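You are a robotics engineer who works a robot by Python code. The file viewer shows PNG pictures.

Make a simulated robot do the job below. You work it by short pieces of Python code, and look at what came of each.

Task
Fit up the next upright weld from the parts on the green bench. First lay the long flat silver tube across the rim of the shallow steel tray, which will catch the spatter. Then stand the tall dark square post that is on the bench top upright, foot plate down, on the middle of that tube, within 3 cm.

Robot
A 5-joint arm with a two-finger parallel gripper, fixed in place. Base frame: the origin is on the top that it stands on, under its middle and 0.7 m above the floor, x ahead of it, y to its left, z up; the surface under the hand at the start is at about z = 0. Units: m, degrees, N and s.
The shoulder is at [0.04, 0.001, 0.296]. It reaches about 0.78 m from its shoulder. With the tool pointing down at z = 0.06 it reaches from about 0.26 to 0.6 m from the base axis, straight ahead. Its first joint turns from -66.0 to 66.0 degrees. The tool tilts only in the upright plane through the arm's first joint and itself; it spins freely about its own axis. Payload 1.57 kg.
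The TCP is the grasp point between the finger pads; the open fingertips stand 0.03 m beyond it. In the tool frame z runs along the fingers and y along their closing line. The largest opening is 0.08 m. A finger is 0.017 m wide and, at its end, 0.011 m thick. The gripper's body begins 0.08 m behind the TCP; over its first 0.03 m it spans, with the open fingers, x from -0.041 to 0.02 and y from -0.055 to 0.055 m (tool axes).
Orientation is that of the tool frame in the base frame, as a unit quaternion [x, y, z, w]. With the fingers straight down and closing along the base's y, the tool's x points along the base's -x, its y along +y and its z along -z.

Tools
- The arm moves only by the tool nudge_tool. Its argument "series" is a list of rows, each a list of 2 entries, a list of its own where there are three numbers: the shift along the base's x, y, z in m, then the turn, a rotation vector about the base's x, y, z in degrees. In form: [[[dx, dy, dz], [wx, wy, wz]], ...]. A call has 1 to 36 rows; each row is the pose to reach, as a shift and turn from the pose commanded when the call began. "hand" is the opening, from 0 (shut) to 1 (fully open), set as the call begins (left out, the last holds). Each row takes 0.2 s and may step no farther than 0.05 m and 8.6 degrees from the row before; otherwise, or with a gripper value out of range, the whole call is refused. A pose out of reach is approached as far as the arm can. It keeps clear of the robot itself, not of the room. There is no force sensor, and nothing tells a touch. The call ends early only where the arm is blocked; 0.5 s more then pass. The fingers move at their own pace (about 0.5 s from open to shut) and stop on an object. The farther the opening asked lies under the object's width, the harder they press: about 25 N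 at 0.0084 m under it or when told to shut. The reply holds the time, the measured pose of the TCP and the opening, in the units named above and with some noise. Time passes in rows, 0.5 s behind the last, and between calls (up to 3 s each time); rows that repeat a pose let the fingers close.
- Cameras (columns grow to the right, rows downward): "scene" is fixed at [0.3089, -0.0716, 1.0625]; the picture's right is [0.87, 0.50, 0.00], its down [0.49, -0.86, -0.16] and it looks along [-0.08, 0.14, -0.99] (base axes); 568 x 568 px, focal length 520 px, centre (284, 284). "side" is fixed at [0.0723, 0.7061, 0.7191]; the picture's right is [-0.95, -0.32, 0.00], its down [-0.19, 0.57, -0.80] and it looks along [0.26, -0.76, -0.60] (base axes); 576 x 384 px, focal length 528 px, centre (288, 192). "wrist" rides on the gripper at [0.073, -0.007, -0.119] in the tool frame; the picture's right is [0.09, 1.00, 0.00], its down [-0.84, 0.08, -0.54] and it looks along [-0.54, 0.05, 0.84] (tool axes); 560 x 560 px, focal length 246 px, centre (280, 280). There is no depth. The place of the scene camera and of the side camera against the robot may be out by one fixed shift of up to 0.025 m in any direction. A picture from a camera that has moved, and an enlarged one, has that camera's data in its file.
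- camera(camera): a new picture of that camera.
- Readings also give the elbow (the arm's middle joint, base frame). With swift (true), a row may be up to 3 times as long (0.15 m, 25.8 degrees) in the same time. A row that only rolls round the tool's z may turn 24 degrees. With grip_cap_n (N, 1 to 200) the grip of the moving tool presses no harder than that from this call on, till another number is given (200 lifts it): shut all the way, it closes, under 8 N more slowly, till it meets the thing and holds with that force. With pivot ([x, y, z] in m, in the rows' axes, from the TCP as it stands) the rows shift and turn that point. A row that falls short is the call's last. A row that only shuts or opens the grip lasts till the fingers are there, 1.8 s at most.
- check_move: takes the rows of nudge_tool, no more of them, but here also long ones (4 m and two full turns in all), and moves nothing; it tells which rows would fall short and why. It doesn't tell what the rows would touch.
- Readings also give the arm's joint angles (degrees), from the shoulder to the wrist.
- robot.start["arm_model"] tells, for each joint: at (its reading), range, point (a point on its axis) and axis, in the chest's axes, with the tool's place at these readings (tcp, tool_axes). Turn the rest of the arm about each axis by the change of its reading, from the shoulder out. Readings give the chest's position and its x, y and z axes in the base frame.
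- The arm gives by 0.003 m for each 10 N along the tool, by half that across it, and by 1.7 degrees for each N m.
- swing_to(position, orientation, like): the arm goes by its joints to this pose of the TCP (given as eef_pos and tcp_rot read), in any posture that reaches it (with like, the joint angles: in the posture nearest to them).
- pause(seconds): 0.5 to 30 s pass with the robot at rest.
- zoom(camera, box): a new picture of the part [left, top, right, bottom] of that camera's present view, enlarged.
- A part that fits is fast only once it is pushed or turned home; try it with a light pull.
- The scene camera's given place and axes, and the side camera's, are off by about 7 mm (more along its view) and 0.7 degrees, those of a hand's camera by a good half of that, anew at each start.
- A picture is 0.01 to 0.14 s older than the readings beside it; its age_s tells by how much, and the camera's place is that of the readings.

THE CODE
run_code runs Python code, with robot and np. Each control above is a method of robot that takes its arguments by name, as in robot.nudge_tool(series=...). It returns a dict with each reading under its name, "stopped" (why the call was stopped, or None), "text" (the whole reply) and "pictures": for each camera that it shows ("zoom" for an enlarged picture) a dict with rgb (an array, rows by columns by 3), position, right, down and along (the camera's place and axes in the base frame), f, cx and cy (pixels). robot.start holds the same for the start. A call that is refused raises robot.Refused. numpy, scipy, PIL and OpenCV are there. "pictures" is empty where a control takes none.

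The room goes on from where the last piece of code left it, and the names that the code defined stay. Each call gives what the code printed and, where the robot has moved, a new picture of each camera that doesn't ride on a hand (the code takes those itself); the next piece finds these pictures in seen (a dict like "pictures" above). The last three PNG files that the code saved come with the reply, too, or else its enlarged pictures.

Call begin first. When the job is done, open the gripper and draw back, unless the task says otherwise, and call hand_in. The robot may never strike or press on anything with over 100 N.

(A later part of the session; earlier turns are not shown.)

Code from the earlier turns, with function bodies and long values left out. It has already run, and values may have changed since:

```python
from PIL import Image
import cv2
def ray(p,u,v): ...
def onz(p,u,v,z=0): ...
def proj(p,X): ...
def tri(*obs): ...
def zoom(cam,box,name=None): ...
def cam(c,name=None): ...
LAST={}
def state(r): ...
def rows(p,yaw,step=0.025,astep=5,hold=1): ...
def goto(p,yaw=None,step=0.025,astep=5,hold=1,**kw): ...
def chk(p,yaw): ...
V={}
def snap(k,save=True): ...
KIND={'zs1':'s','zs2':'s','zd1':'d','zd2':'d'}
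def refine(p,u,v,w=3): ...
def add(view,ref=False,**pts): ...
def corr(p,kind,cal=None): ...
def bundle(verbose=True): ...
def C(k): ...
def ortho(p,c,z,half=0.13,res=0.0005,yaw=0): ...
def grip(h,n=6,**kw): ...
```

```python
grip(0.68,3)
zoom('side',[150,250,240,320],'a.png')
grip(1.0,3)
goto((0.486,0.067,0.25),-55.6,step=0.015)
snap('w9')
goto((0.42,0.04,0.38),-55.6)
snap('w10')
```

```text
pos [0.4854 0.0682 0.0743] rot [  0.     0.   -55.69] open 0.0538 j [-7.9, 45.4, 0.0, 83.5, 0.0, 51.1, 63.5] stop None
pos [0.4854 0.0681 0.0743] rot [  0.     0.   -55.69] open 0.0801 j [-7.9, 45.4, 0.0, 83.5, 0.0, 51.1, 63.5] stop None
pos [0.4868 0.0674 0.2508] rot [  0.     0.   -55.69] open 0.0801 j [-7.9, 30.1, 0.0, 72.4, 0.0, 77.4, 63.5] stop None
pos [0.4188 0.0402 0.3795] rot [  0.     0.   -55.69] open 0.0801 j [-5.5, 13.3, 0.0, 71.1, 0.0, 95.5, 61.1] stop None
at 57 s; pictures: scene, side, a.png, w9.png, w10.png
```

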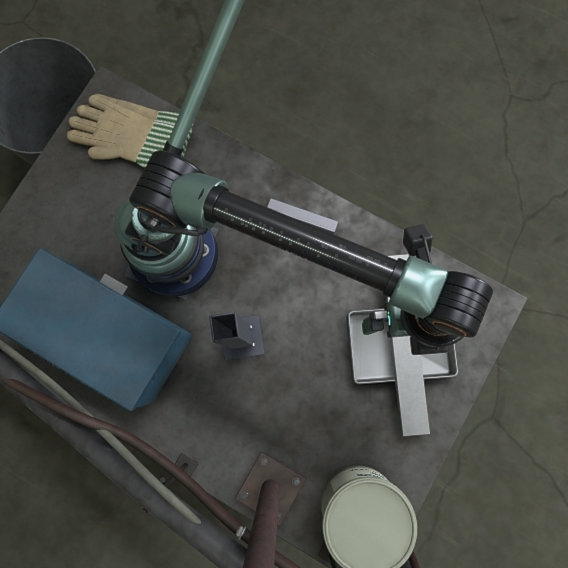

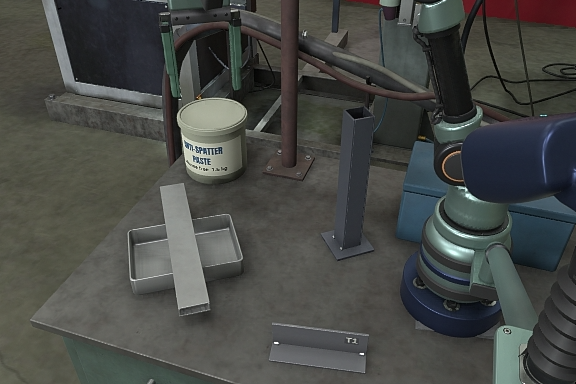

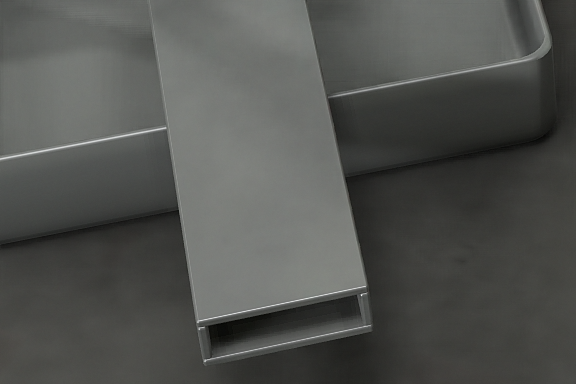

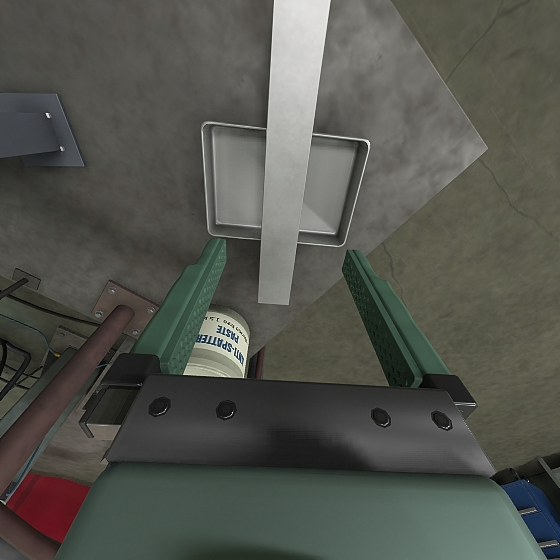

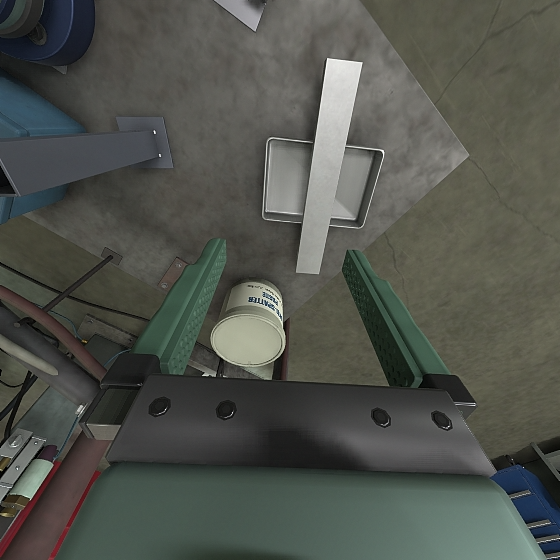

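```python
goto((0.30,-0.02,0.38),-51.5)
snap('w11')
goto((0.204,-0.0795,0.38),-51.5)
snap('w12')
zz=zoom('wrist',[200,130,380,310],'a.png');V['w12z']=zz
```

```text
pos [ 0.3006 -0.0183  0.3803] rot [  0.    -0.12 -51.7 ] open 0.0801 j [3.6, -14.3, 0.0, 100.8, 0.0, 93.4, 48.0] stop None
pos [ 0.2043 -0.0774  0.3799] rot [  0.    -0.12 -51.7 ] open 0.0801 j [21.1, -32.3, 0.0, 113.9, 0.0, 98.3, 30.5] stop None
at 62 s; pictures: scene, side, w11.png, w12.png, a.png
```

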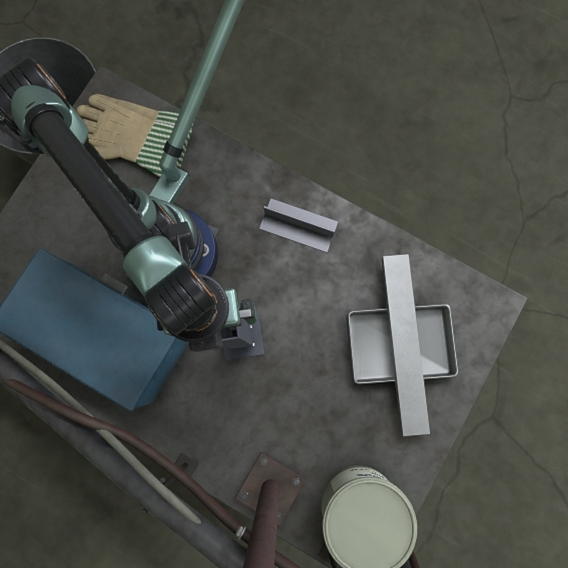

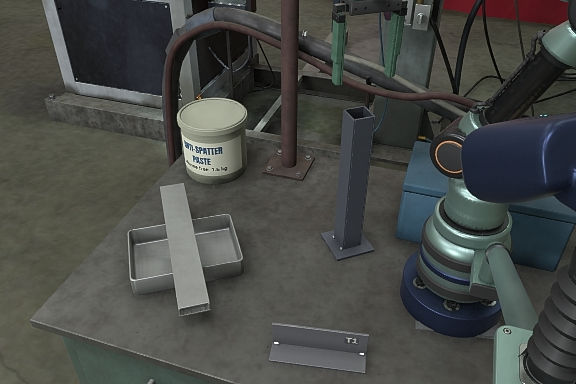

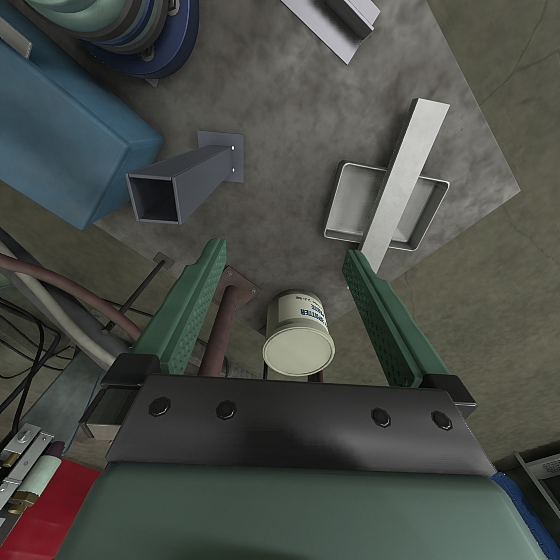

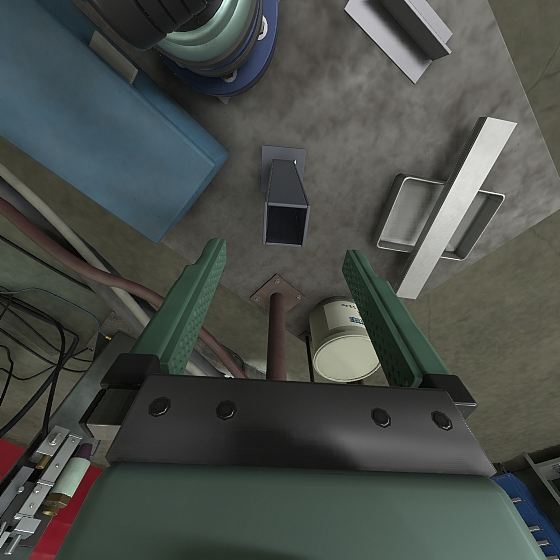

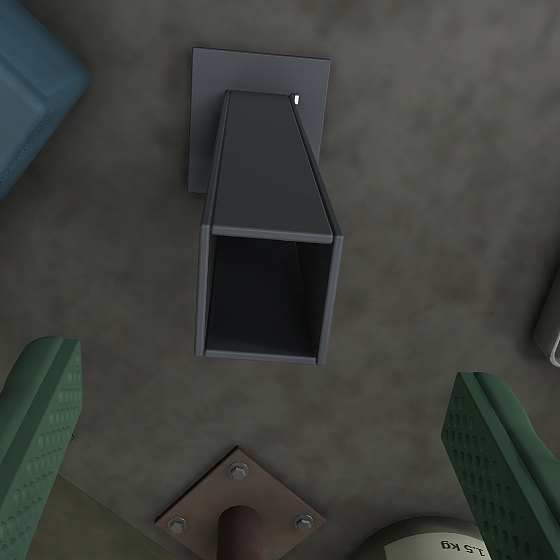

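```python
V['zs5']=zoom('scene',[310,245,510,445],'a.png');KIND['zs5']='s'
V['zd5']=zoom('side',[80,175,300,325],'b.png');KIND['zd5']='d'
add('w12z',False,P4=(201,224),P1=(344,235),P2=(326,364),P3=(195,355),A=(331,59),D=(192,47))
add('w11',False,P4=(127,174),P1=(175,177),P2=(181,224),P3=(135,221),A=(243,134),B=(244,183),D=(197,130))
add('w10',True,U1=(362,62),U2=(327,58),U3=(297,273),U4=(319,274))
add('w11',True,U1=(450,104),U2=(418,98))
add('w12',True,U1=(517,123),U2=(487,117),U3=(398,297),U4=(415,299))
add('w9',True,U3=(258,303),U4=(289,305))
X=bundle()
Pc=np.mean([X[f'P{i}'] for i in (1,2,3,4)],0);Uc=np.mean([X[f'U{i}'] for i in (1,2,3,4)],0)
ang=lambda d:np.degrees(np.arctan2(d[1],d[0]))
print(Pc,Uc,ang(X['P2']+X['P3']-X['P1']-X['P4']),ang(X['P1']+X['P2']-X['P3']-X['P4']),ang(X['U3']+X['U4']-X['U1']-X['U2']),(X['B']+X['D'])/2)
```

```text
{'w': array([-0.0032, -0.0028, -0.0024, -0.001 , -0.0035,  0.0012]), 's': array([ 0.0072, -0.0022, -0.0103, -0.0071, -0.0122,  0.0035]), 'd': array([ 0.0043, -0.0079, -0.0114, -0.0004,  0.008 , -0.0039])} [ 0.0053 -0.0047 -0.01  ]
A [ 0.2121 -0.0231  0.0054]
B [ 0.2611 -0.0845  0.0039]
D [ 0.151  -0.0711  0.0168]
P1 [ 0.2091 -0.0493  0.2937]
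P2 [ 0.233  -0.0795  0.2932]
P3 [ 0.2034 -0.1037  0.2929]
P4 [ 0.1796 -0.0735  0.2924]
T1 [0.3216 0.2446 0.0192]
T2 [0.3215 0.1958 0.0183]
T3 [0.6584 0.195  0.0196]
T4 [0.6599 0.2443 0.0181]
U1 [0.41   0.2181 0.0626]
U2 [0.3701 0.1911 0.0621]
U3 [ 0.5577 -0.0809  0.07  ]
U4 [ 0.6017 -0.0588  0.0602]
rms 0.703297303048402 [('w12z', 'P2', array([-1.6,  0.1])), ('w12z', 'A', array([-1.7,  0.4])), ('w11', 'P3', array([2. , 0.1])), ('w11', 'A', array([1.8, 0.7])), ('w11', 'U1', array([2.1, 0.1])), ('w11', 'U2', array([2. , 0.1]))]
[ 0.2063 -0.0765  0.293 ] [0.4849 0.0674 0.0637] -51.68187006313224 39.26454433201711 -55.36295764374041 [ 0.206  -0.0778  0.0103]
at 62 s; pictures: a.png, b.png
```

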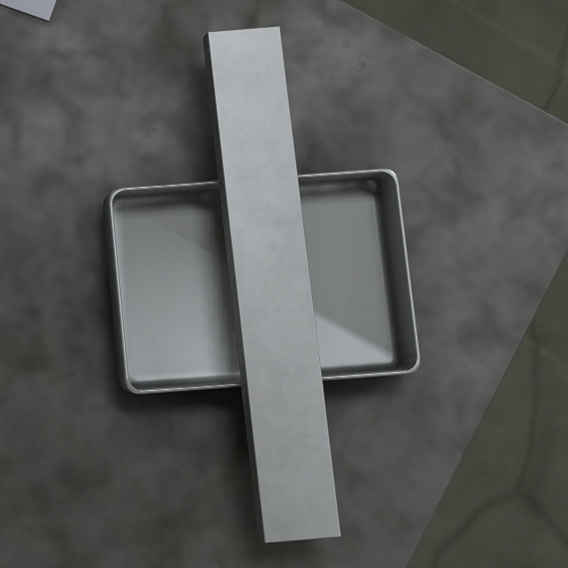

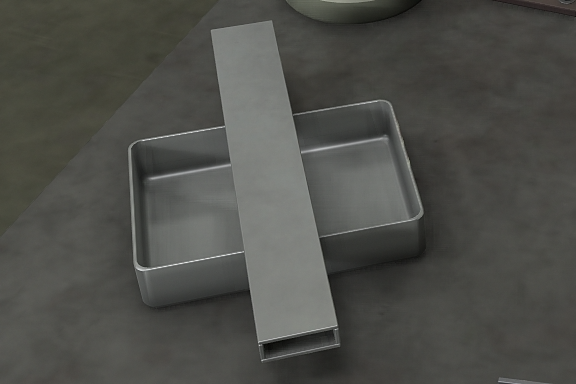

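```python
goto((0.206,-0.078,0.335),-51.3,step=0.012)
snap('w13')
goto((0.206,-0.078,0.255),-51.3,step=0.01)
snap('w14')
zoom('side',[290,60,430,200],'a.png');
```

```text
pos [ 0.2065 -0.0777  0.335 ] rot [ -0.12  -0.24 -51.08] open 0.0801 j [20.6, -33.5, 0.0, 123.2, 0.0, 90.2, 30.5] stop None
pos [ 0.2054 -0.0784  0.2542] rot [  0.    -0.12 -51.08] open 0.0801 j [20.7, -32.5, 0.0, 137.8, 0.0, 74.7, 30.5] stop None
at 67 s; pictures: scene, side, w13.png, w14.png, a.png
```

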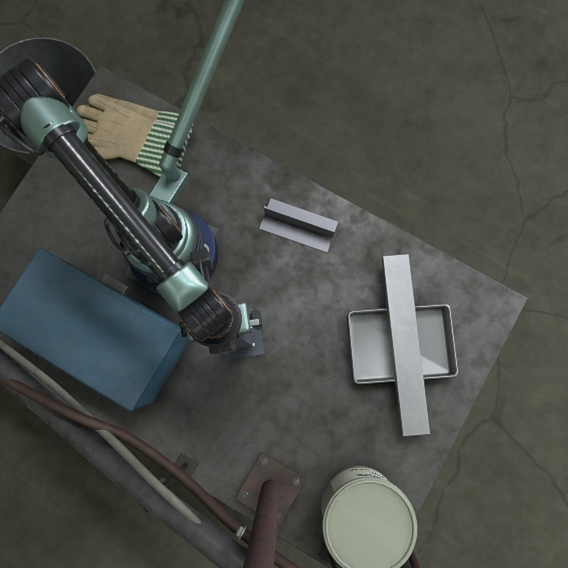

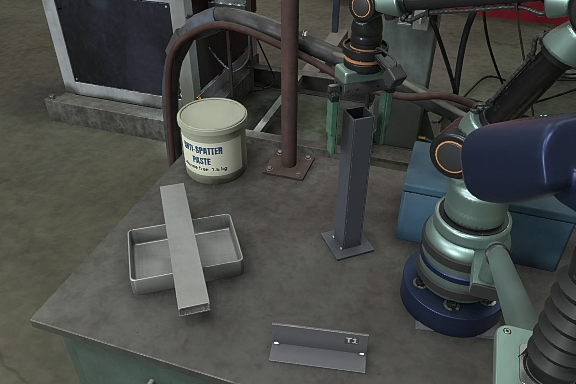

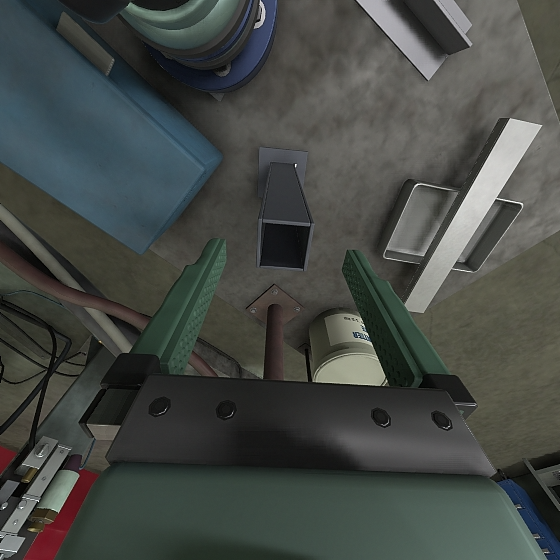

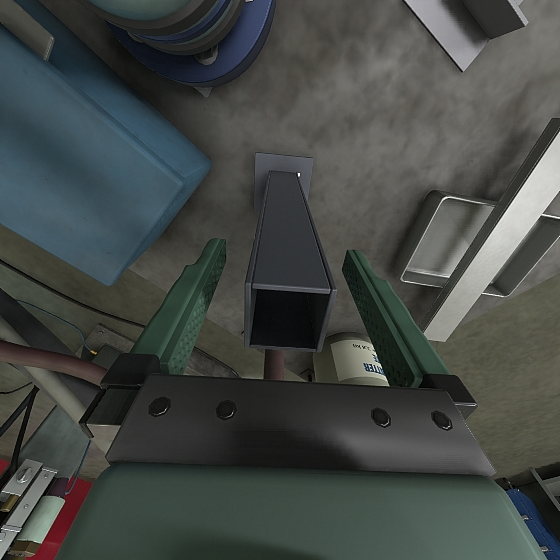

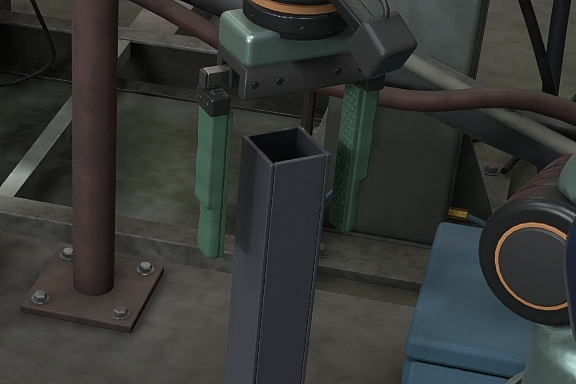

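```python
zz=zoom('wrist',[220,250,360,390],'a.png');V['w14z']=zz
for z in (0.291,0.293,0.295):
    Q=np.array([onz(C('w14'),u,v,z) for u,v in [(246,282),(336,290),(321,351),(245,346)]])
    print(z,Q.mean(0),[round(np.linalg.norm(Q[i]-Q[i-1]),4) for i in range(4)],ang(Q[2]+Q[3]-Q[0]-Q[1]))
print(np.mean([robot.pause(seconds=0.5)['eef_pos'] for i in range(3)],0))
```

```text
0.291 [ 0.204  -0.0762  0.291 ] [np.float64(0.0377), np.float64(0.0372), np.float64(0.0372), np.float64(0.0377)] -50.65601803766059
0.293 [ 0.2027 -0.0749  0.293 ] [np.float64(0.0368), np.float64(0.0363), np.float64(0.0364), np.float64(0.0368)] -50.6560180376606
0.295 [ 0.2014 -0.0737  0.295 ] [np.float64(0.0359), np.float64(0.0354), np.float64(0.0355), np.float64(0.0359)] -50.65601803766058
[ 0.2055 -0.0784  0.2545]
at 68 s; pictures: scene, side, a.png
```

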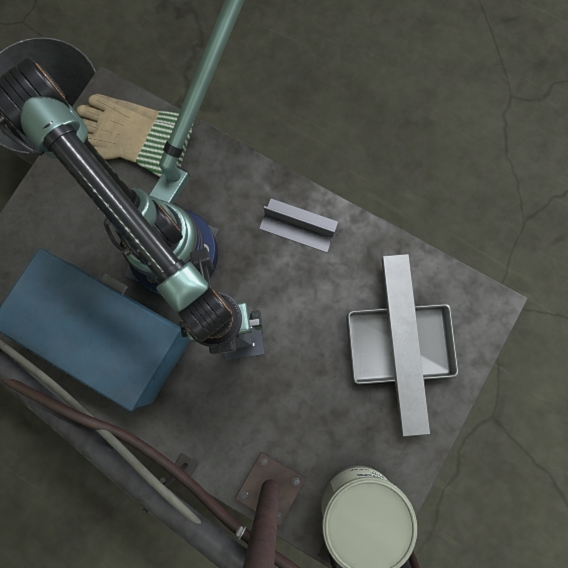

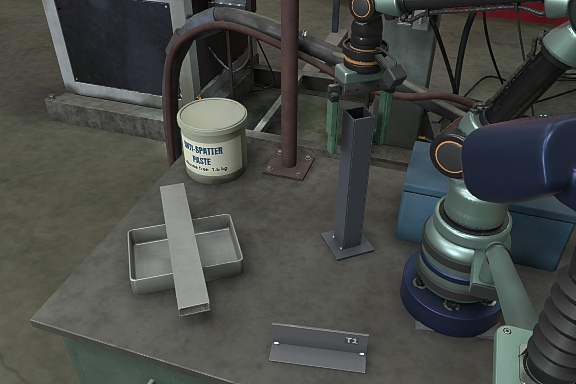

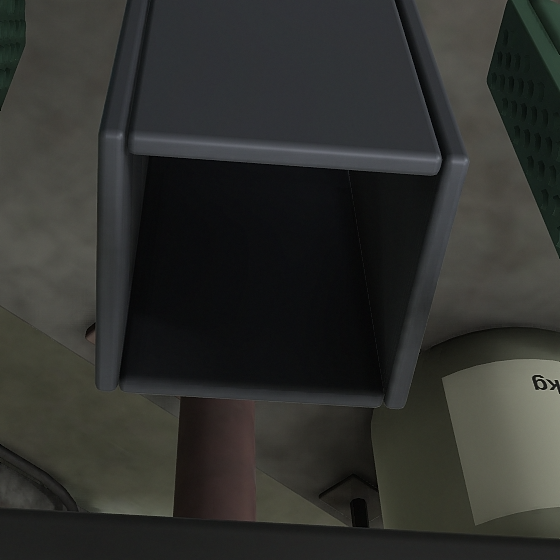

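```python
grip(0.56,4)
grip(0.0,6)
snap('w15')
g0=zoom('side',[290,90,410,270],'a.png')
goto((0.206,-0.078,0.275),-51.3,step=0.004)
robot.pause(seconds=1.0)
snap('w16')
g1=zoom('side',[290,90,410,270],'b.png')
```

```text
pos [ 0.2055 -0.0784  0.2545] rot [ -0.12  -0.24 -51.08] open 0.0448 j [20.7, -32.5, 0.0, 137.8, 0.0, 74.7, 30.5] stop None
pos [ 0.2052 -0.0788  0.2545] rot [  0.    -0.12 -51.08] open 0.04 j [20.8, -32.5, 0.0, 137.8, 0.0, 74.7, 30.3] stop None
pos [ 0.2056 -0.0792  0.2746] rot [  0.     0.   -51.44] open 0.0398 j [20.7, -33.2, 0.0, 134.4, 0.0, 78.7, 30.6] stop None
at 75 s; pictures: scene, side, a.png, w16.png, b.png
```

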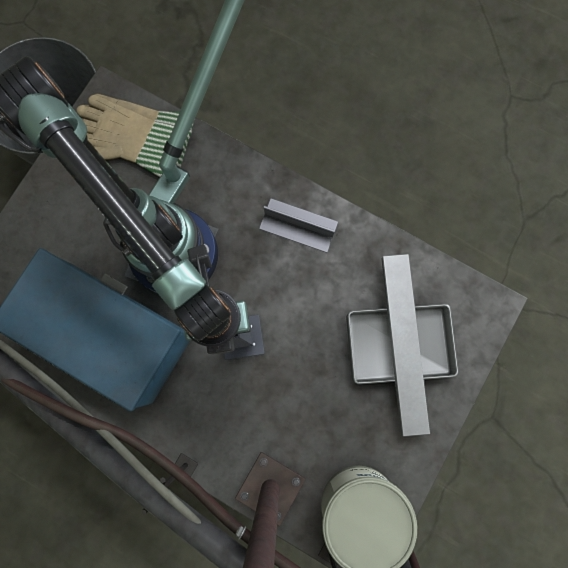

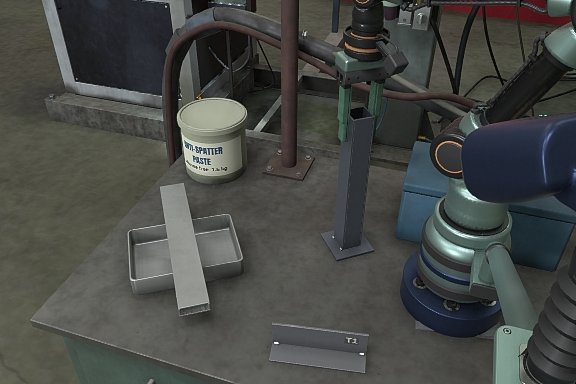

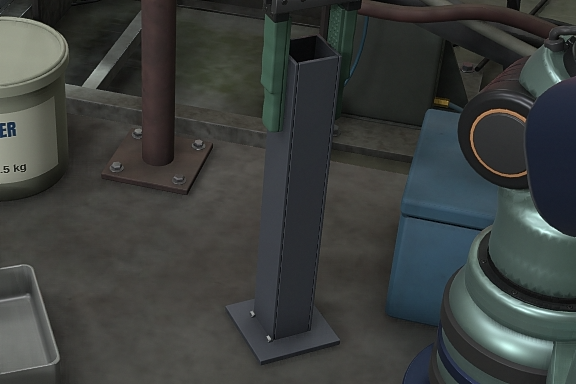

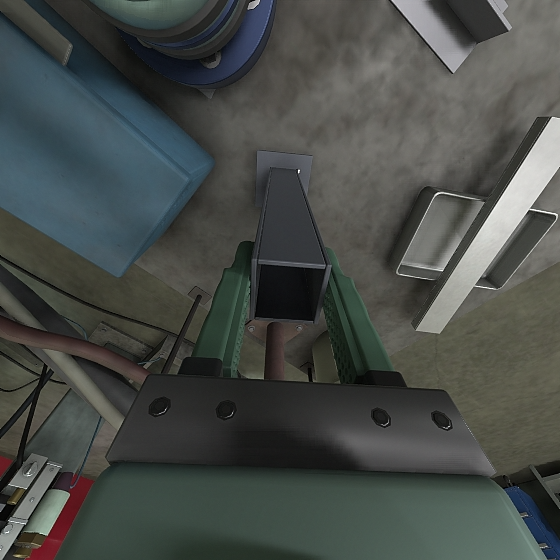

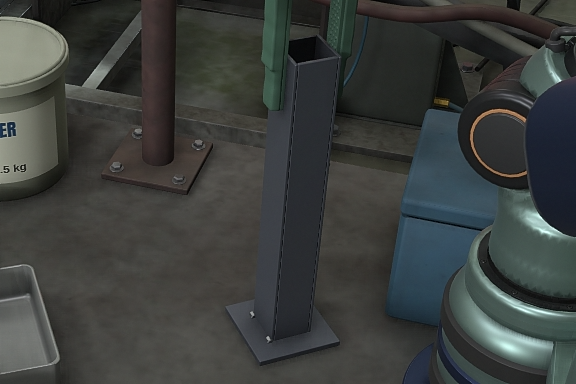

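```python
r=robot.pause(seconds=0.5);print(r['text'])
Image.fromarray(V['w15']['rgb']).save('w15.png')
grip(0.65,4)
goto((0.2058,-0.078,0.235),-51.3,step=0.008)
grip(0.0,8,grip_cap_n=200)
def foot():
    return zoom('side',[315,215,385,265])['rgb']
def top():
    return zoom('side',[325,90,395,140])['rgb']
F=[foot()];T=[top()]
for z in (0.237,0.239,0.241,0.244,0.248):
    goto((0.2058,-0.078,z),-51.3,step=0.004,hold=0,hand=0.0)
    F.append(foot());T.append(top())
def shift(a,b,box):
    l,t,r_,b_=box
    A=cv2.cvtColor(a,cv2.COLOR_RGB2GRAY);B=cv2.cvtColor(b,cv2.COLOR_RGB2GRAY)
    m=cv2.matchTemplate(B,A[t:b_,l:r_],cv2.TM_CCOEFF_NORMED);_,s,_,loc=cv2.minMaxLoc(m)
    return loc[0]-l,loc[1]-t,round(s,2)
print([shift(F[0],f,(110,130,260,300)) for f in F])
Image.fromarray(np.vstack([np.hstack([F[0],F[-1]]),np.hstack([T[0],T[-1]])])).save('a.png')
```

```text
clock: 75.8
eef_pos: [0.2056, -0.0792, 0.2746]
tcp_rot: [0.434, 0.901, 0.0, 0.0]
opening: 0.04
joint angles: [20.7, -33.2, 0.0, 134.5, 0.0, 78.7, 30.7]
elbow: [-0.0769, 0.031, 0.5278]
chest position: [-0.0004, -0.0004, 0.2963]
chest axes: [[1.0, 0.0, 0.0], [0.0, 1.0, 0.0], [0.0, 0.0, 1.0]]
pos [ 0.2056 -0.0792  0.2746] rot [  0.     0.   -51.44] open 0.0521 j [20.7, -33.2, 0.0, 134.5, 0.0, 78.7, 30.7] stop None
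pos [ 0.2056 -0.0777  0.2334] rot [  0.     0.   -51.44] open 0.0521 j [20.6, -31.2, 0.0, 140.9, 0.0, 70.2, 30.7] stop None
pos [ 0.2055 -0.0778  0.2335] rot [  0.     0.   -51.44] open 0.0399 j [20.7, -31.2, 0.0, 140.9, 0.0, 70.3, 30.7] stop None
pos [ 0.2054 -0.0778  0.2335] rot [  0.    -0.12 -51.44] open 0.0399 j [20.7, -31.2, 0.0, 140.9, 0.0, 70.3, 30.7] stop None
pos [ 0.2056 -0.0772  0.2341] rot [  0.     0.   -51.44] open 0.0399 j [20.7, -31.3, 0.0, 141.0, 0.0, 70.4, 30.7] stop None
pos [ 0.2068 -0.077   0.2352] rot [  0.     0.   -51.44] open 0.0399 j [20.6, -31.4, 0.0, 140.6, 0.0, 70.8, 30.7] stop None
pos [ 0.2051 -0.0767  0.2448] rot [  0.     0.12 -51.44] open 0.0399 j [20.6, -32.0, 0.0, 139.5, 0.0, 72.7, 30.7] stop None
pos [ 0.2054 -0.0788  0.2468] rot [  0.    -0.12 -51.44] open 0.0399 j [20.7, -32.1, 0.0, 138.8, 0.0, 73.2, 30.6] stop None
[(0, 0, 1.0), (0, 0, 1.0), (2, 1, 0.99), (2, -4, 0.98), (7, -23, 0.95), (3, -40, 0.95)]
at 84 s; pictures: scene, side, w15.png, a.png
```

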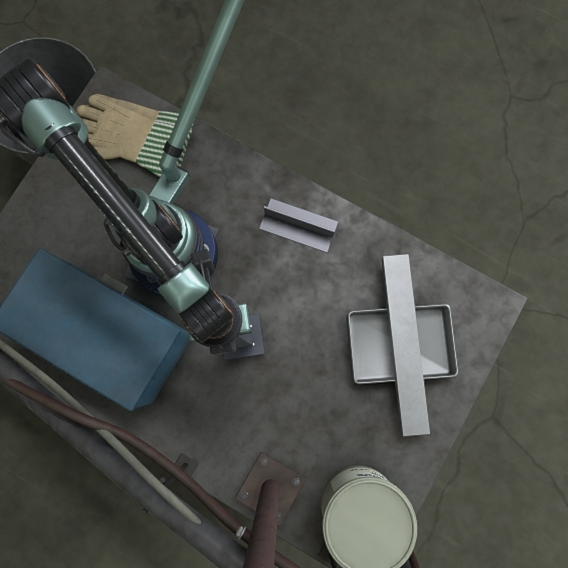

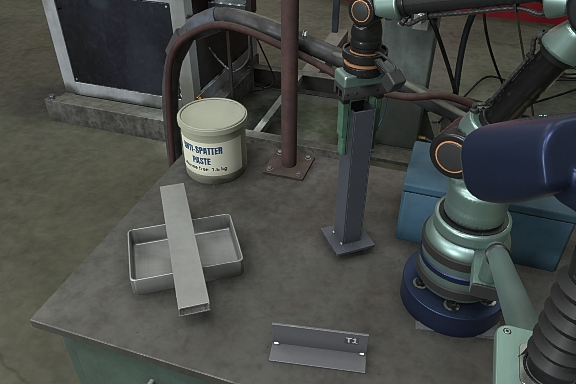

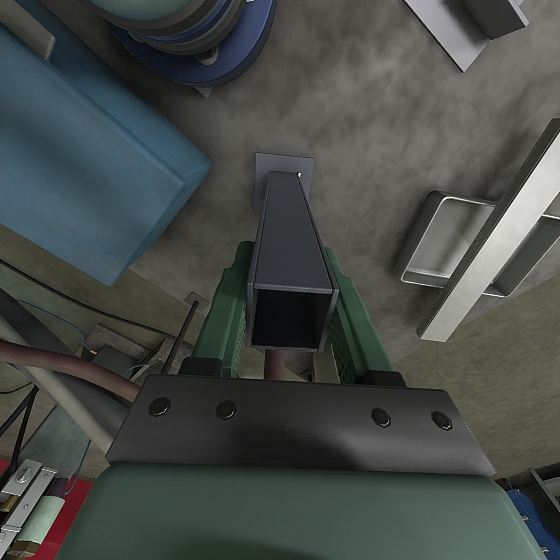

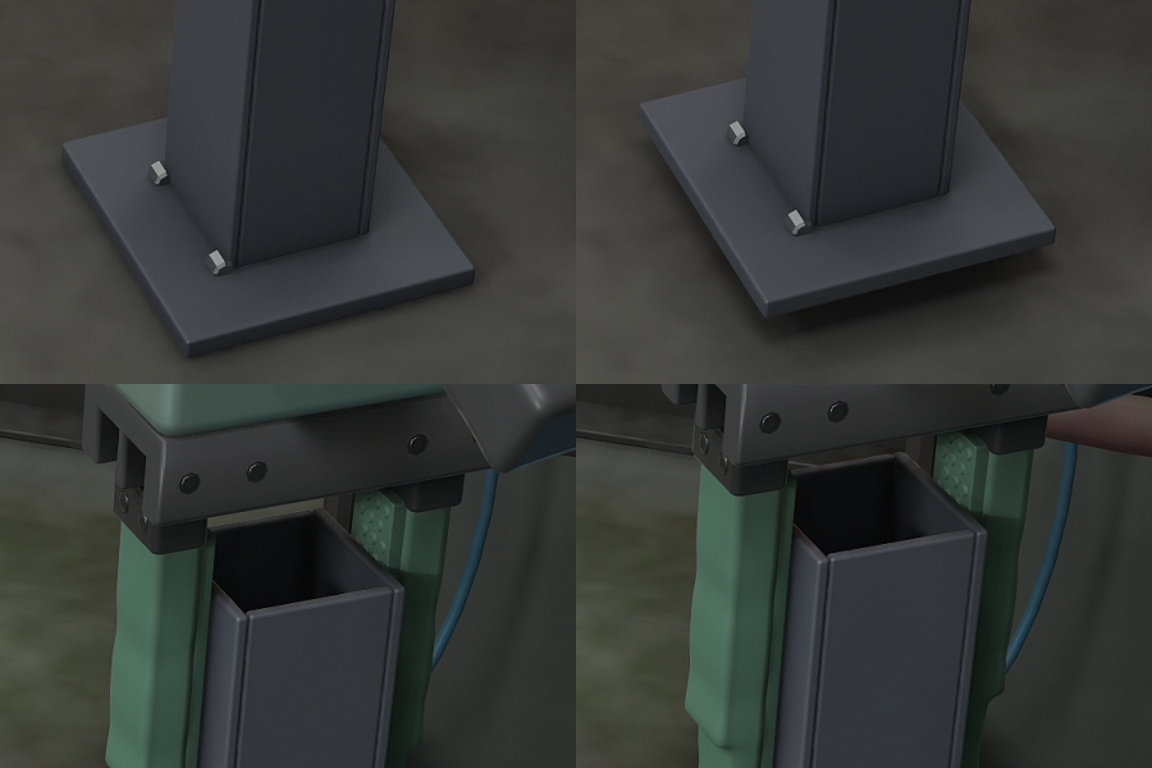

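```python
def wz(): return zoom('wrist',[220,270,360,410])['rgb']
Wz=[wz()];F2=[foot()]
for i in range(4):
    r=robot.pause(seconds=1.0);print(r['clock'],state(r))
    Wz.append(wz());F2.append(foot())
print([shift(F[0],f,(110,130,260,300)) for f in F2])
print([shift(Wz[0],f,(60,130,500,320)) for f in Wz])
Image.fromarray(np.hstack([Wz[0],Wz[-1]])).save('a.png')
```

```text
85.4 pos [ 0.2052 -0.0788  0.2465] rot [  0.     0.   -51.44] open 0.0399 j [20.7, -32.1, 0.0, 138.9, 0.0, 73.2, 30.6] stop None
86.4 pos [ 0.2052 -0.0788  0.2466] rot [  0.     0.   -51.44] open 0.0399 j [20.7, -32.1, 0.0, 138.9, 0.0, 73.2, 30.6] stop None
87.4 pos [ 0.2052 -0.0788  0.2466] rot [  0.     0.   -51.44] open 0.0399 j [20.7, -32.1, 0.0, 138.9, 0.0, 73.2, 30.6] stop None
88.4 pos [ 0.2052 -0.0788  0.2466] rot [  0.     0.   -51.44] open 0.0399 j [20.7, -32.1, 0.0, 138.9, 0.0, 73.2, 30.6] stop None
[(3, -40, 0.95), (4, -39, 0.94), (4, -39, 0.95), (4, -39, 0.95), (4, -39, 0.94)]
[(0, 0, 1.0), (0, 0, 1.0), (0, 0, 1.0), (0, 0, 1.0), (0, 0, 1.0)]
at 88 s; pictures: scene, side, a.png
```

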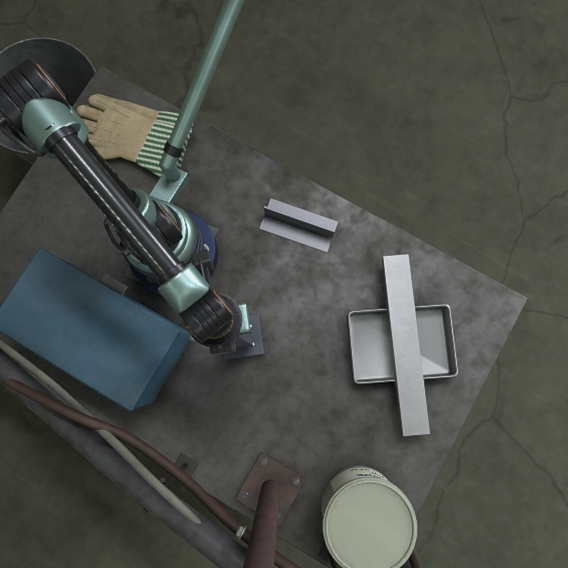

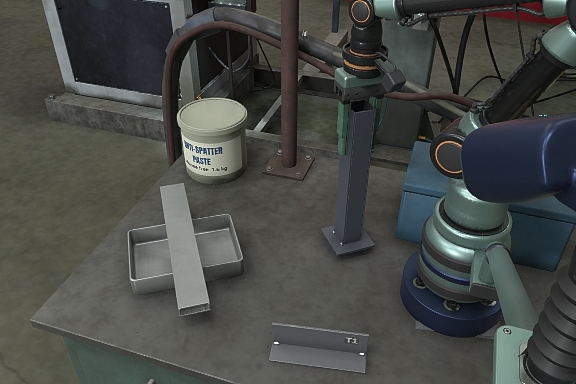

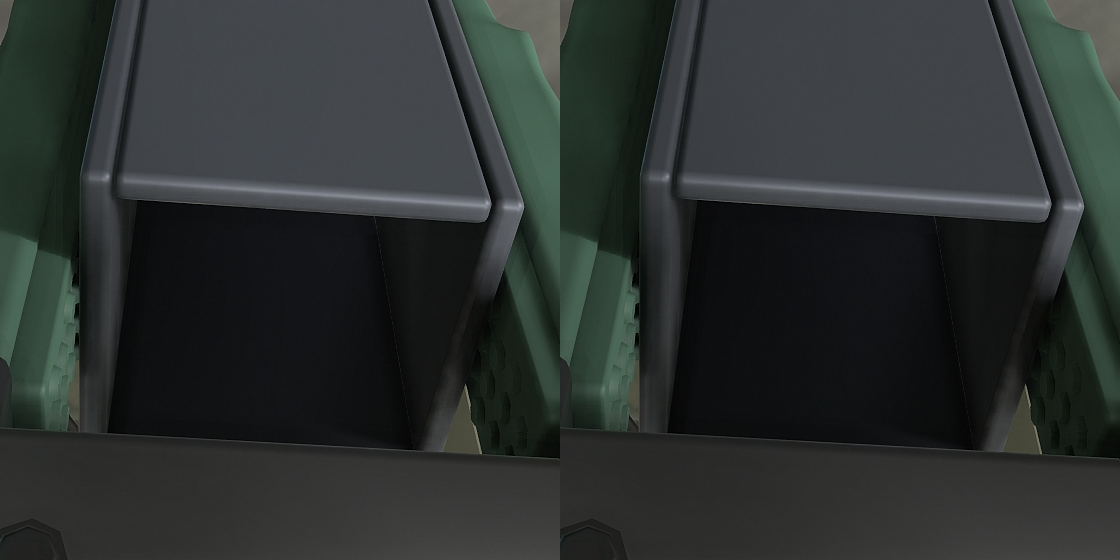

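```python
goto((0.2058,-0.078,0.238),-51.3,step=0.002,hand=0.0)
print('foot',shift(F[0],foot(),(110,130,260,300)),'in hand',shift(Wz[0],wz(),(60,130,500,320)))
for cap in (22,19,16):
    grip(0.0,5,grip_cap_n=cap)
    s=shift(Wz[0],wz(),(60,130,500,320))
    print(cap,'foot',shift(F[0],foot(),(110,130,260,300)),'in hand',s)
    if abs(s[1])>2: break
grip(0.0,6,grip_cap_n=200)
print('foot',shift(F[0],foot(),(110,130,260,300)),'in hand',shift(Wz[0],wz(),(60,130,500,320)))
Image.fromarray(np.hstack([Wz[0],wz()])).save('a.png')
```

```text
pos [ 0.2066 -0.0785  0.2381] rot [  0.     0.   -51.44] open 0.0399 j [20.6, -31.4, 0.0, 140.4, 0.0, 71.0, 30.7] stop None
foot (0, -9, 0.98) in hand (0, 0, 1.0)
pos [ 0.2066 -0.0785  0.2381] rot [  0.     0.   -51.44] open 0.0399 j [20.6, -31.4, 0.0, 140.4, 0.0, 71.0, 30.7] stop None
22 foot (1, -9, 0.98) in hand (0, 0, 1.0)
pos [ 0.2066 -0.0785  0.2381] rot [  0.     0.   -51.44] open 0.0399 j [20.6, -31.4, 0.0, 140.4, 0.0, 71.0, 30.7] stop None
19 foot (1, -9, 0.98) in hand (0, 0, 1.0)
pos [ 0.2065 -0.0785  0.2383] rot [  0.     0.   -51.44] open 0.0402 j [20.6, -31.4, 0.0, 140.4, 0.0, 71.1, 30.7] stop None
16 foot (1, -9, 0.98) in hand (0, 0, 1.0)
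pos [ 0.2064 -0.0784  0.2386] rot [  0.     0.   -51.44] open 0.0397 j [20.6, -31.5, 0.0, 140.3, 0.0, 71.2, 30.7] stop None
foot (2, -10, 0.98) in hand (0, 0, 1.0)
at 95 s; pictures: scene, side, a.png
```

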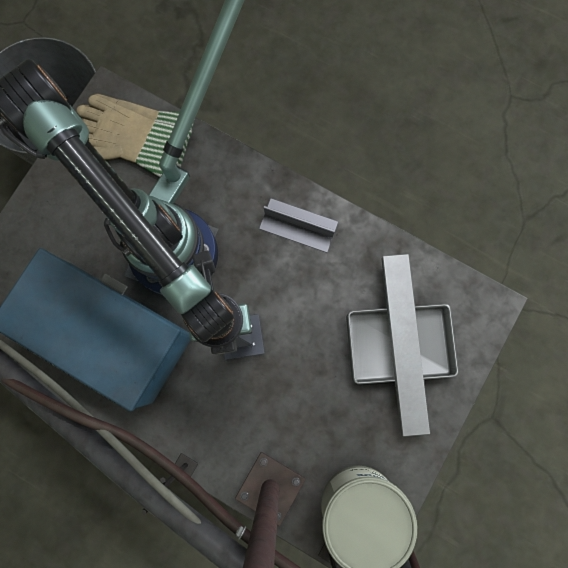

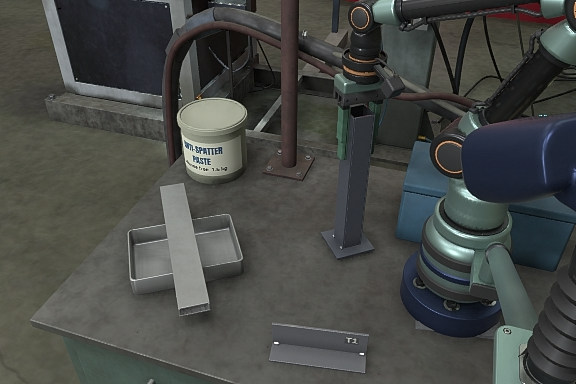

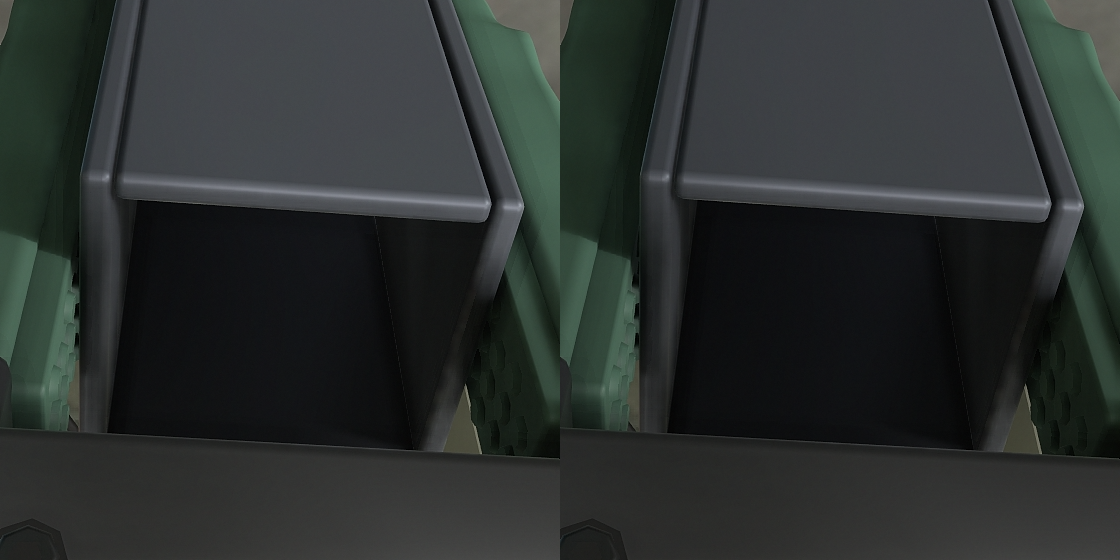

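```python
def inhand():
    s=shift(Wz[0],wz(),(60,130,500,320));print('  in hand',s)
    if abs(s[1])>6: raise RuntimeError('slip')
goto((0.2058,-0.078,0.252),-51.3,step=0.002,hand=0.0);inhand()
goto((0.27,-0.055,0.252),-53,step=0.005,hand=0.0);inhand()
goto((0.338,-0.034,0.252),-55.5,step=0.005,hand=0.0);inhand()
goto((0.338,-0.034,0.315),-55.5,step=0.004,hand=0.0);inhand()
snap('w17')
zoom('side',[140,60,380,300],'a.png');
```

```text
pos [ 0.2062 -0.0788  0.2508] rot [  0.12   0.   -51.44] open 0.0397 j [20.8, -32.3, 0.0, 138.2, 0.0, 74.2, 30.6] stop None
  in hand (0, 0, 1.0)
pos [ 0.27   -0.0536  0.2511] rot [  0.     0.24 -52.72] open 0.0397 j [11.4, -17.8, 0.0, 128.0, 0.0, 70.0, 41.4] stop None
  in hand (0, 0, 0.99)
pos [ 0.3377 -0.0327  0.2514] rot [  0.     0.12 -55.54] open 0.0397 j [5.7, -3.2, 0.0, 114.6, 0.0, 68.8, 50.0] stop None
  in hand (0, 0, 0.99)
pos [ 0.3389 -0.0345  0.3133] rot [ -0.12   0.12 -55.54] open 0.0397 j [5.7, -5.7, 0.0, 105.0, 0.0, 80.8, 49.9] stop None
  in hand (0, 0, 0.99)
at 112 s; pictures: scene, side, w17.png, a.png
```

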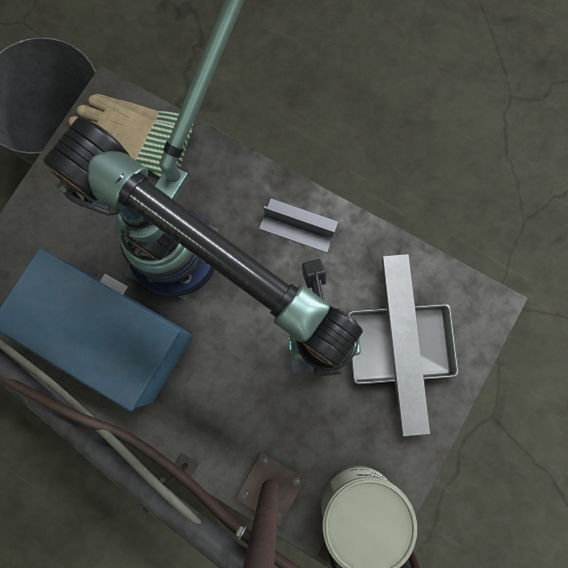

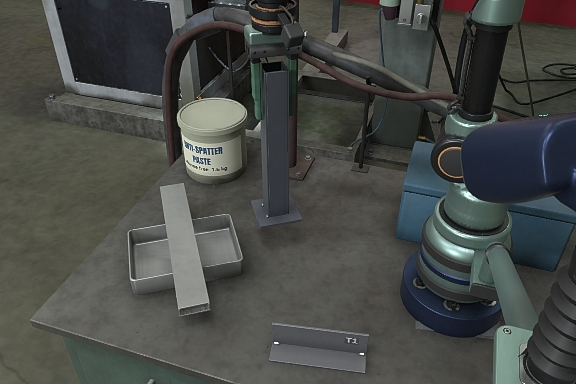

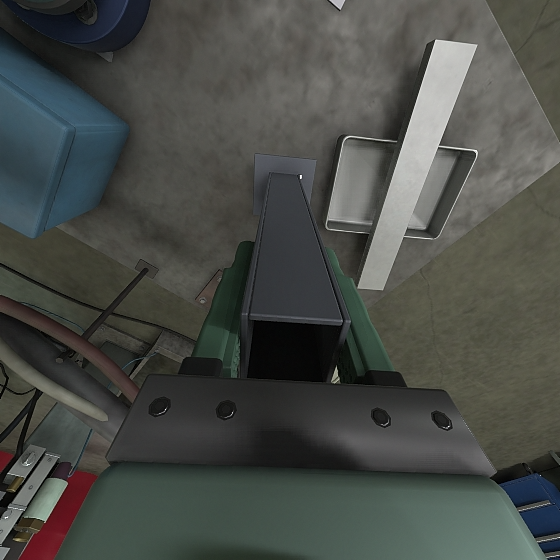

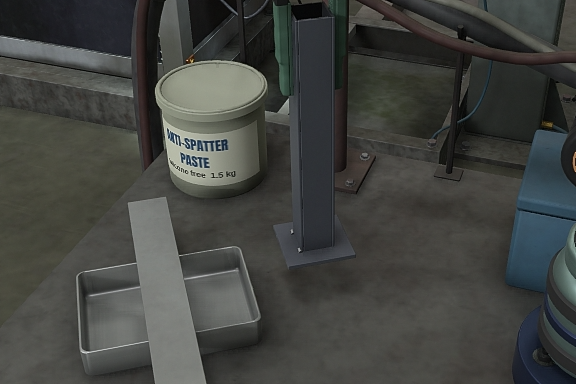

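```python
goto((0.412,0.017,0.316),-55.5,step=0.005,hand=0.0);inhand()
goto((0.4853,0.0678,0.316),-55.5,step=0.005,hand=0.0);inhand()
goto((0.4853,0.0678,0.304),-55.5,step=0.002,hand=0.0);inhand()
snap('w18')
V['w18z']=zoom('wrist',[215,110,355,250],'a.png')
V['zd6']=zoom('side',[120,195,255,285],'b.png');KIND['zd6']='d'
```

```text
pos [0.4129 0.0171 0.3154] rot [ -0.12   0.12 -55.54] open 0.0397 j [-2.4, 10.3, 0.0, 86.9, 0.0, 82.9, 58.1] stop None
  in hand (0, 0, 0.98)
pos [0.4861 0.0681 0.3153] rot [ -0.12   0.12 -55.54] open 0.0397 j [-8.0, 29.7, 0.0, 60.7, 0.0, 89.8, 63.7] stop None
  in hand (0, 0, 0.98)
pos [0.4857 0.0697 0.3032] rot [ -0.12   0.12 -55.54] open 0.0397 j [-8.0, 29.7, 0.0, 62.8, 0.0, 87.7, 63.6] stop None
  in hand (0, 0, 0.98)
at 127 s; pictures: scene, side, w18.png, a.png, b.png
```

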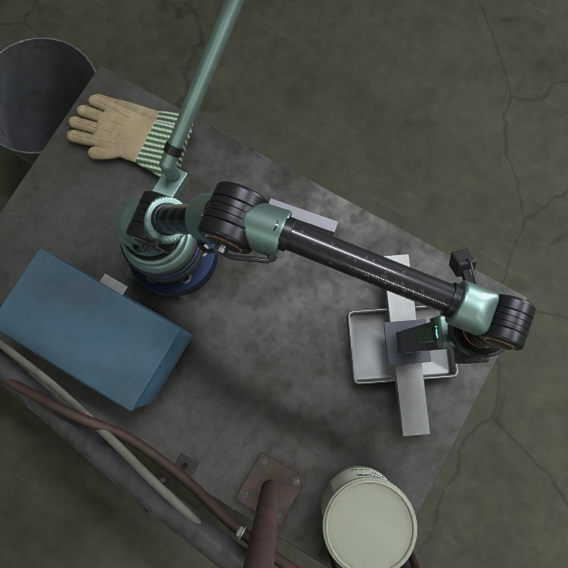

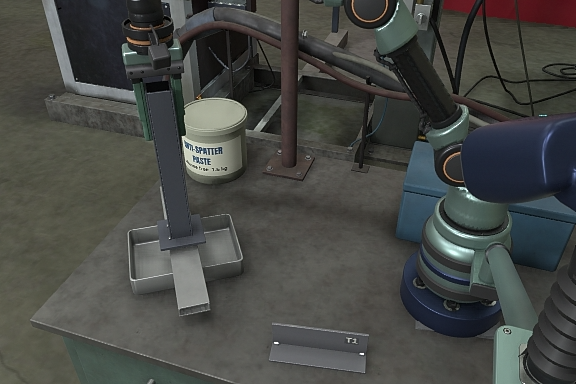

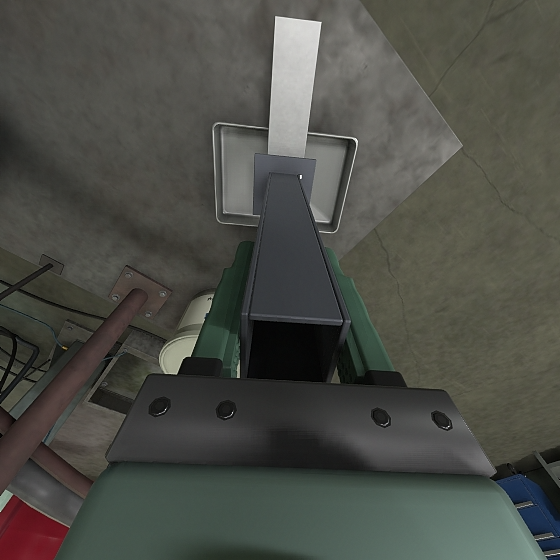

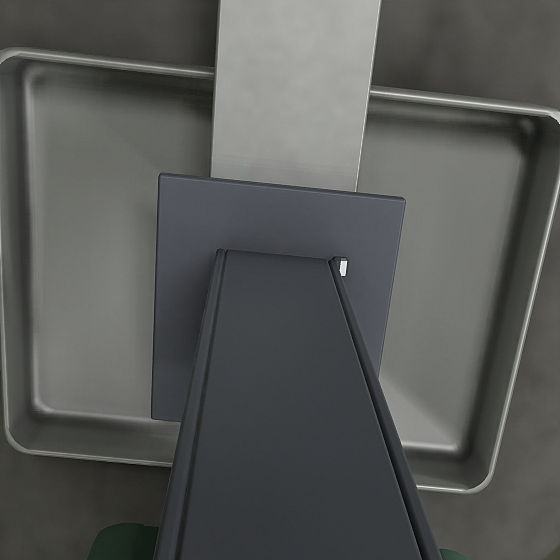

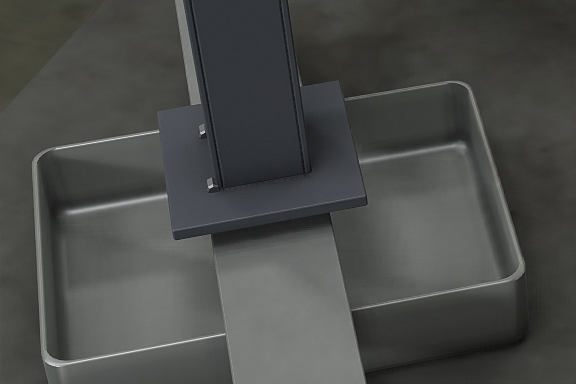

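```python
def ft(): return zoom('side',[145,215,215,262])['rgb']
G=[ft()]
for z in (0.300,0.298,0.2965,0.295,0.2935):
    goto((0.4853,0.0675,z),-55.5,step=0.002,hand=0.0)
    G.append(ft());print('  foot',shift(G[0],G[-1],(150,130,440,230)));inhand()
Image.fromarray(np.hstack([G[0],G[-1]])).save('a.png')
zoom('wrist',[215,110,355,250],'b.png');
```

```text
pos [0.4847 0.0687 0.2986] rot [ -0.12   0.12 -55.54] open 0.0397 j [-7.9, 29.7, 0.0, 63.5, 0.0, 86.9, 63.6] stop None
  foot (1, 14, 0.99)
  in hand (0, 0, 0.98)
pos [0.4867 0.068  0.296 ] rot [ -0.12   0.12 -55.54] open 0.0397 j [-7.9, 29.6, 0.0, 64.2, 0.0, 86.3, 63.6] stop None
  foot (3, 23, 0.99)
  in hand (0, 0, 0.98)
pos [0.4864 0.067  0.2951] rot [ -0.24   0.12 -55.54] open 0.0397 j [-7.9, 29.7, 0.0, 64.2, 0.0, 86.2, 63.6] stop None
  foot (4, 26, 0.99)
  in hand (0, 0, 0.98)
pos [0.4851 0.0687 0.2947] rot [ -0.12   0.12 -55.54] open 0.0397 j [-8.0, 29.4, 0.0, 64.9, 0.0, 85.8, 63.7] stop None
  foot (8, 32, 0.99)
  in hand (0, 0, 0.98)
pos [0.4854 0.0688 0.2944] rot [ -0.12   0.12 -55.54] open 0.0397 j [-8.0, 29.5, 0.0, 64.9, 0.0, 85.8, 63.7] stop None
  foot (7, 34, 0.99)
  in hand (0, 0, 0.98)
at 131 s; pictures: scene, side, a.png, b.png
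```

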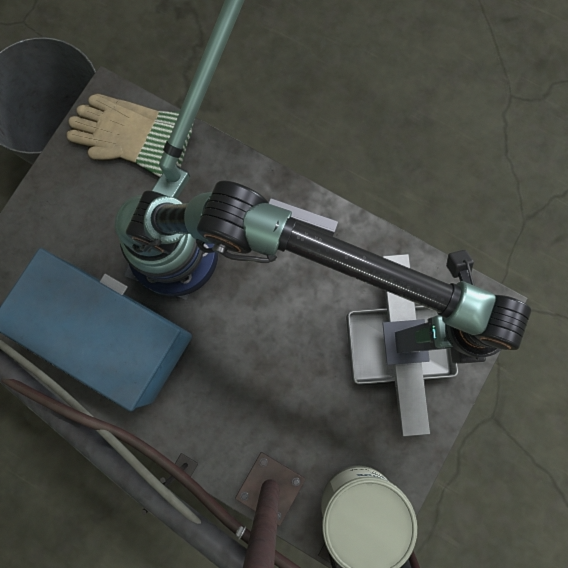

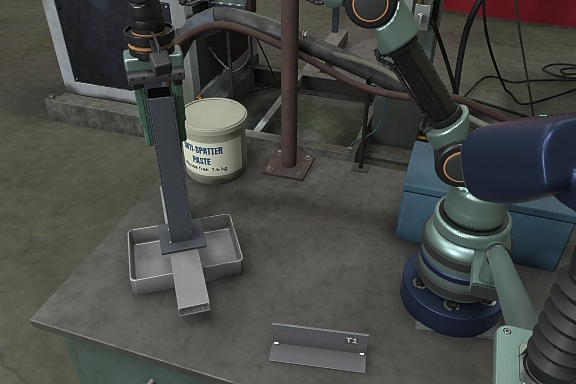

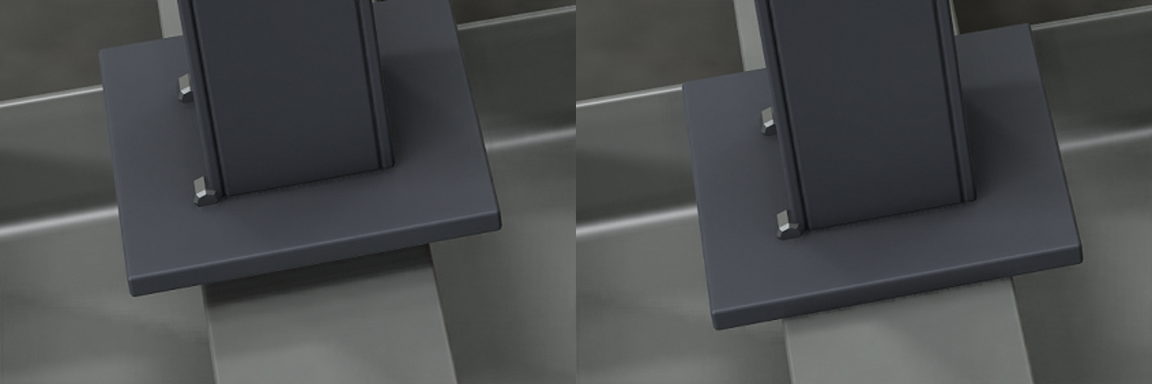

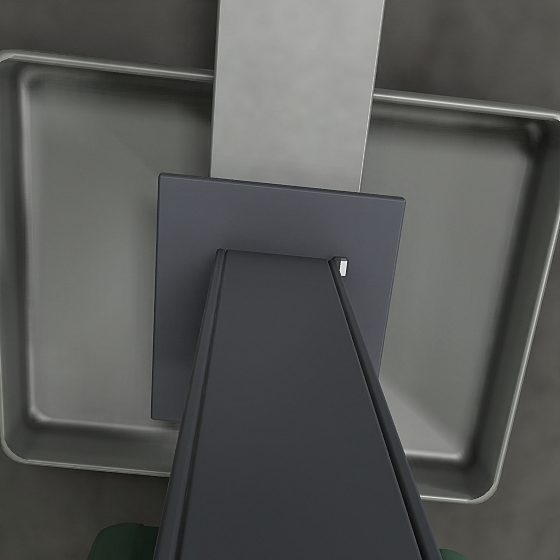

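```python
goto((0.4853,0.0675,0.2925),-55.5,step=0.002,hand=0.0)
print('  foot',shift(G[0],ft(),(150,130,440,230)))
grip(0.56,5)
print('  foot',shift(G[0],ft(),(150,130,440,230)))
grip(1.0,5)
print('  foot',shift(G[0],ft(),(150,130,440,230)))
snap('w19')
zoom('side',[70,40,290,330],'a.png');
```

```text
pos [0.4853 0.0688 0.2944] rot [ -0.12   0.12 -55.54] open 0.0397 j [-8.0, 29.4, 0.0, 64.9, 0.0, 85.8, 63.7] stop None
  foot (7, 34, 0.99)
pos [0.4845 0.0685 0.2925] rot [ -0.12   0.12 -55.54] open 0.045 j [-8.0, 29.5, 0.0, 65.3, 0.0, 85.4, 63.7] stop None
  foot (7, 34, 0.99)
pos [0.4846 0.0685 0.2926] rot [ -0.12   0.12 -55.54] open 0.0802 j [-8.0, 29.5, 0.0, 65.3, 0.0, 85.4, 63.7] stop None
  foot (7, 34, 0.99)
at 135 s; pictures: scene, side, w19.png, a.png
```

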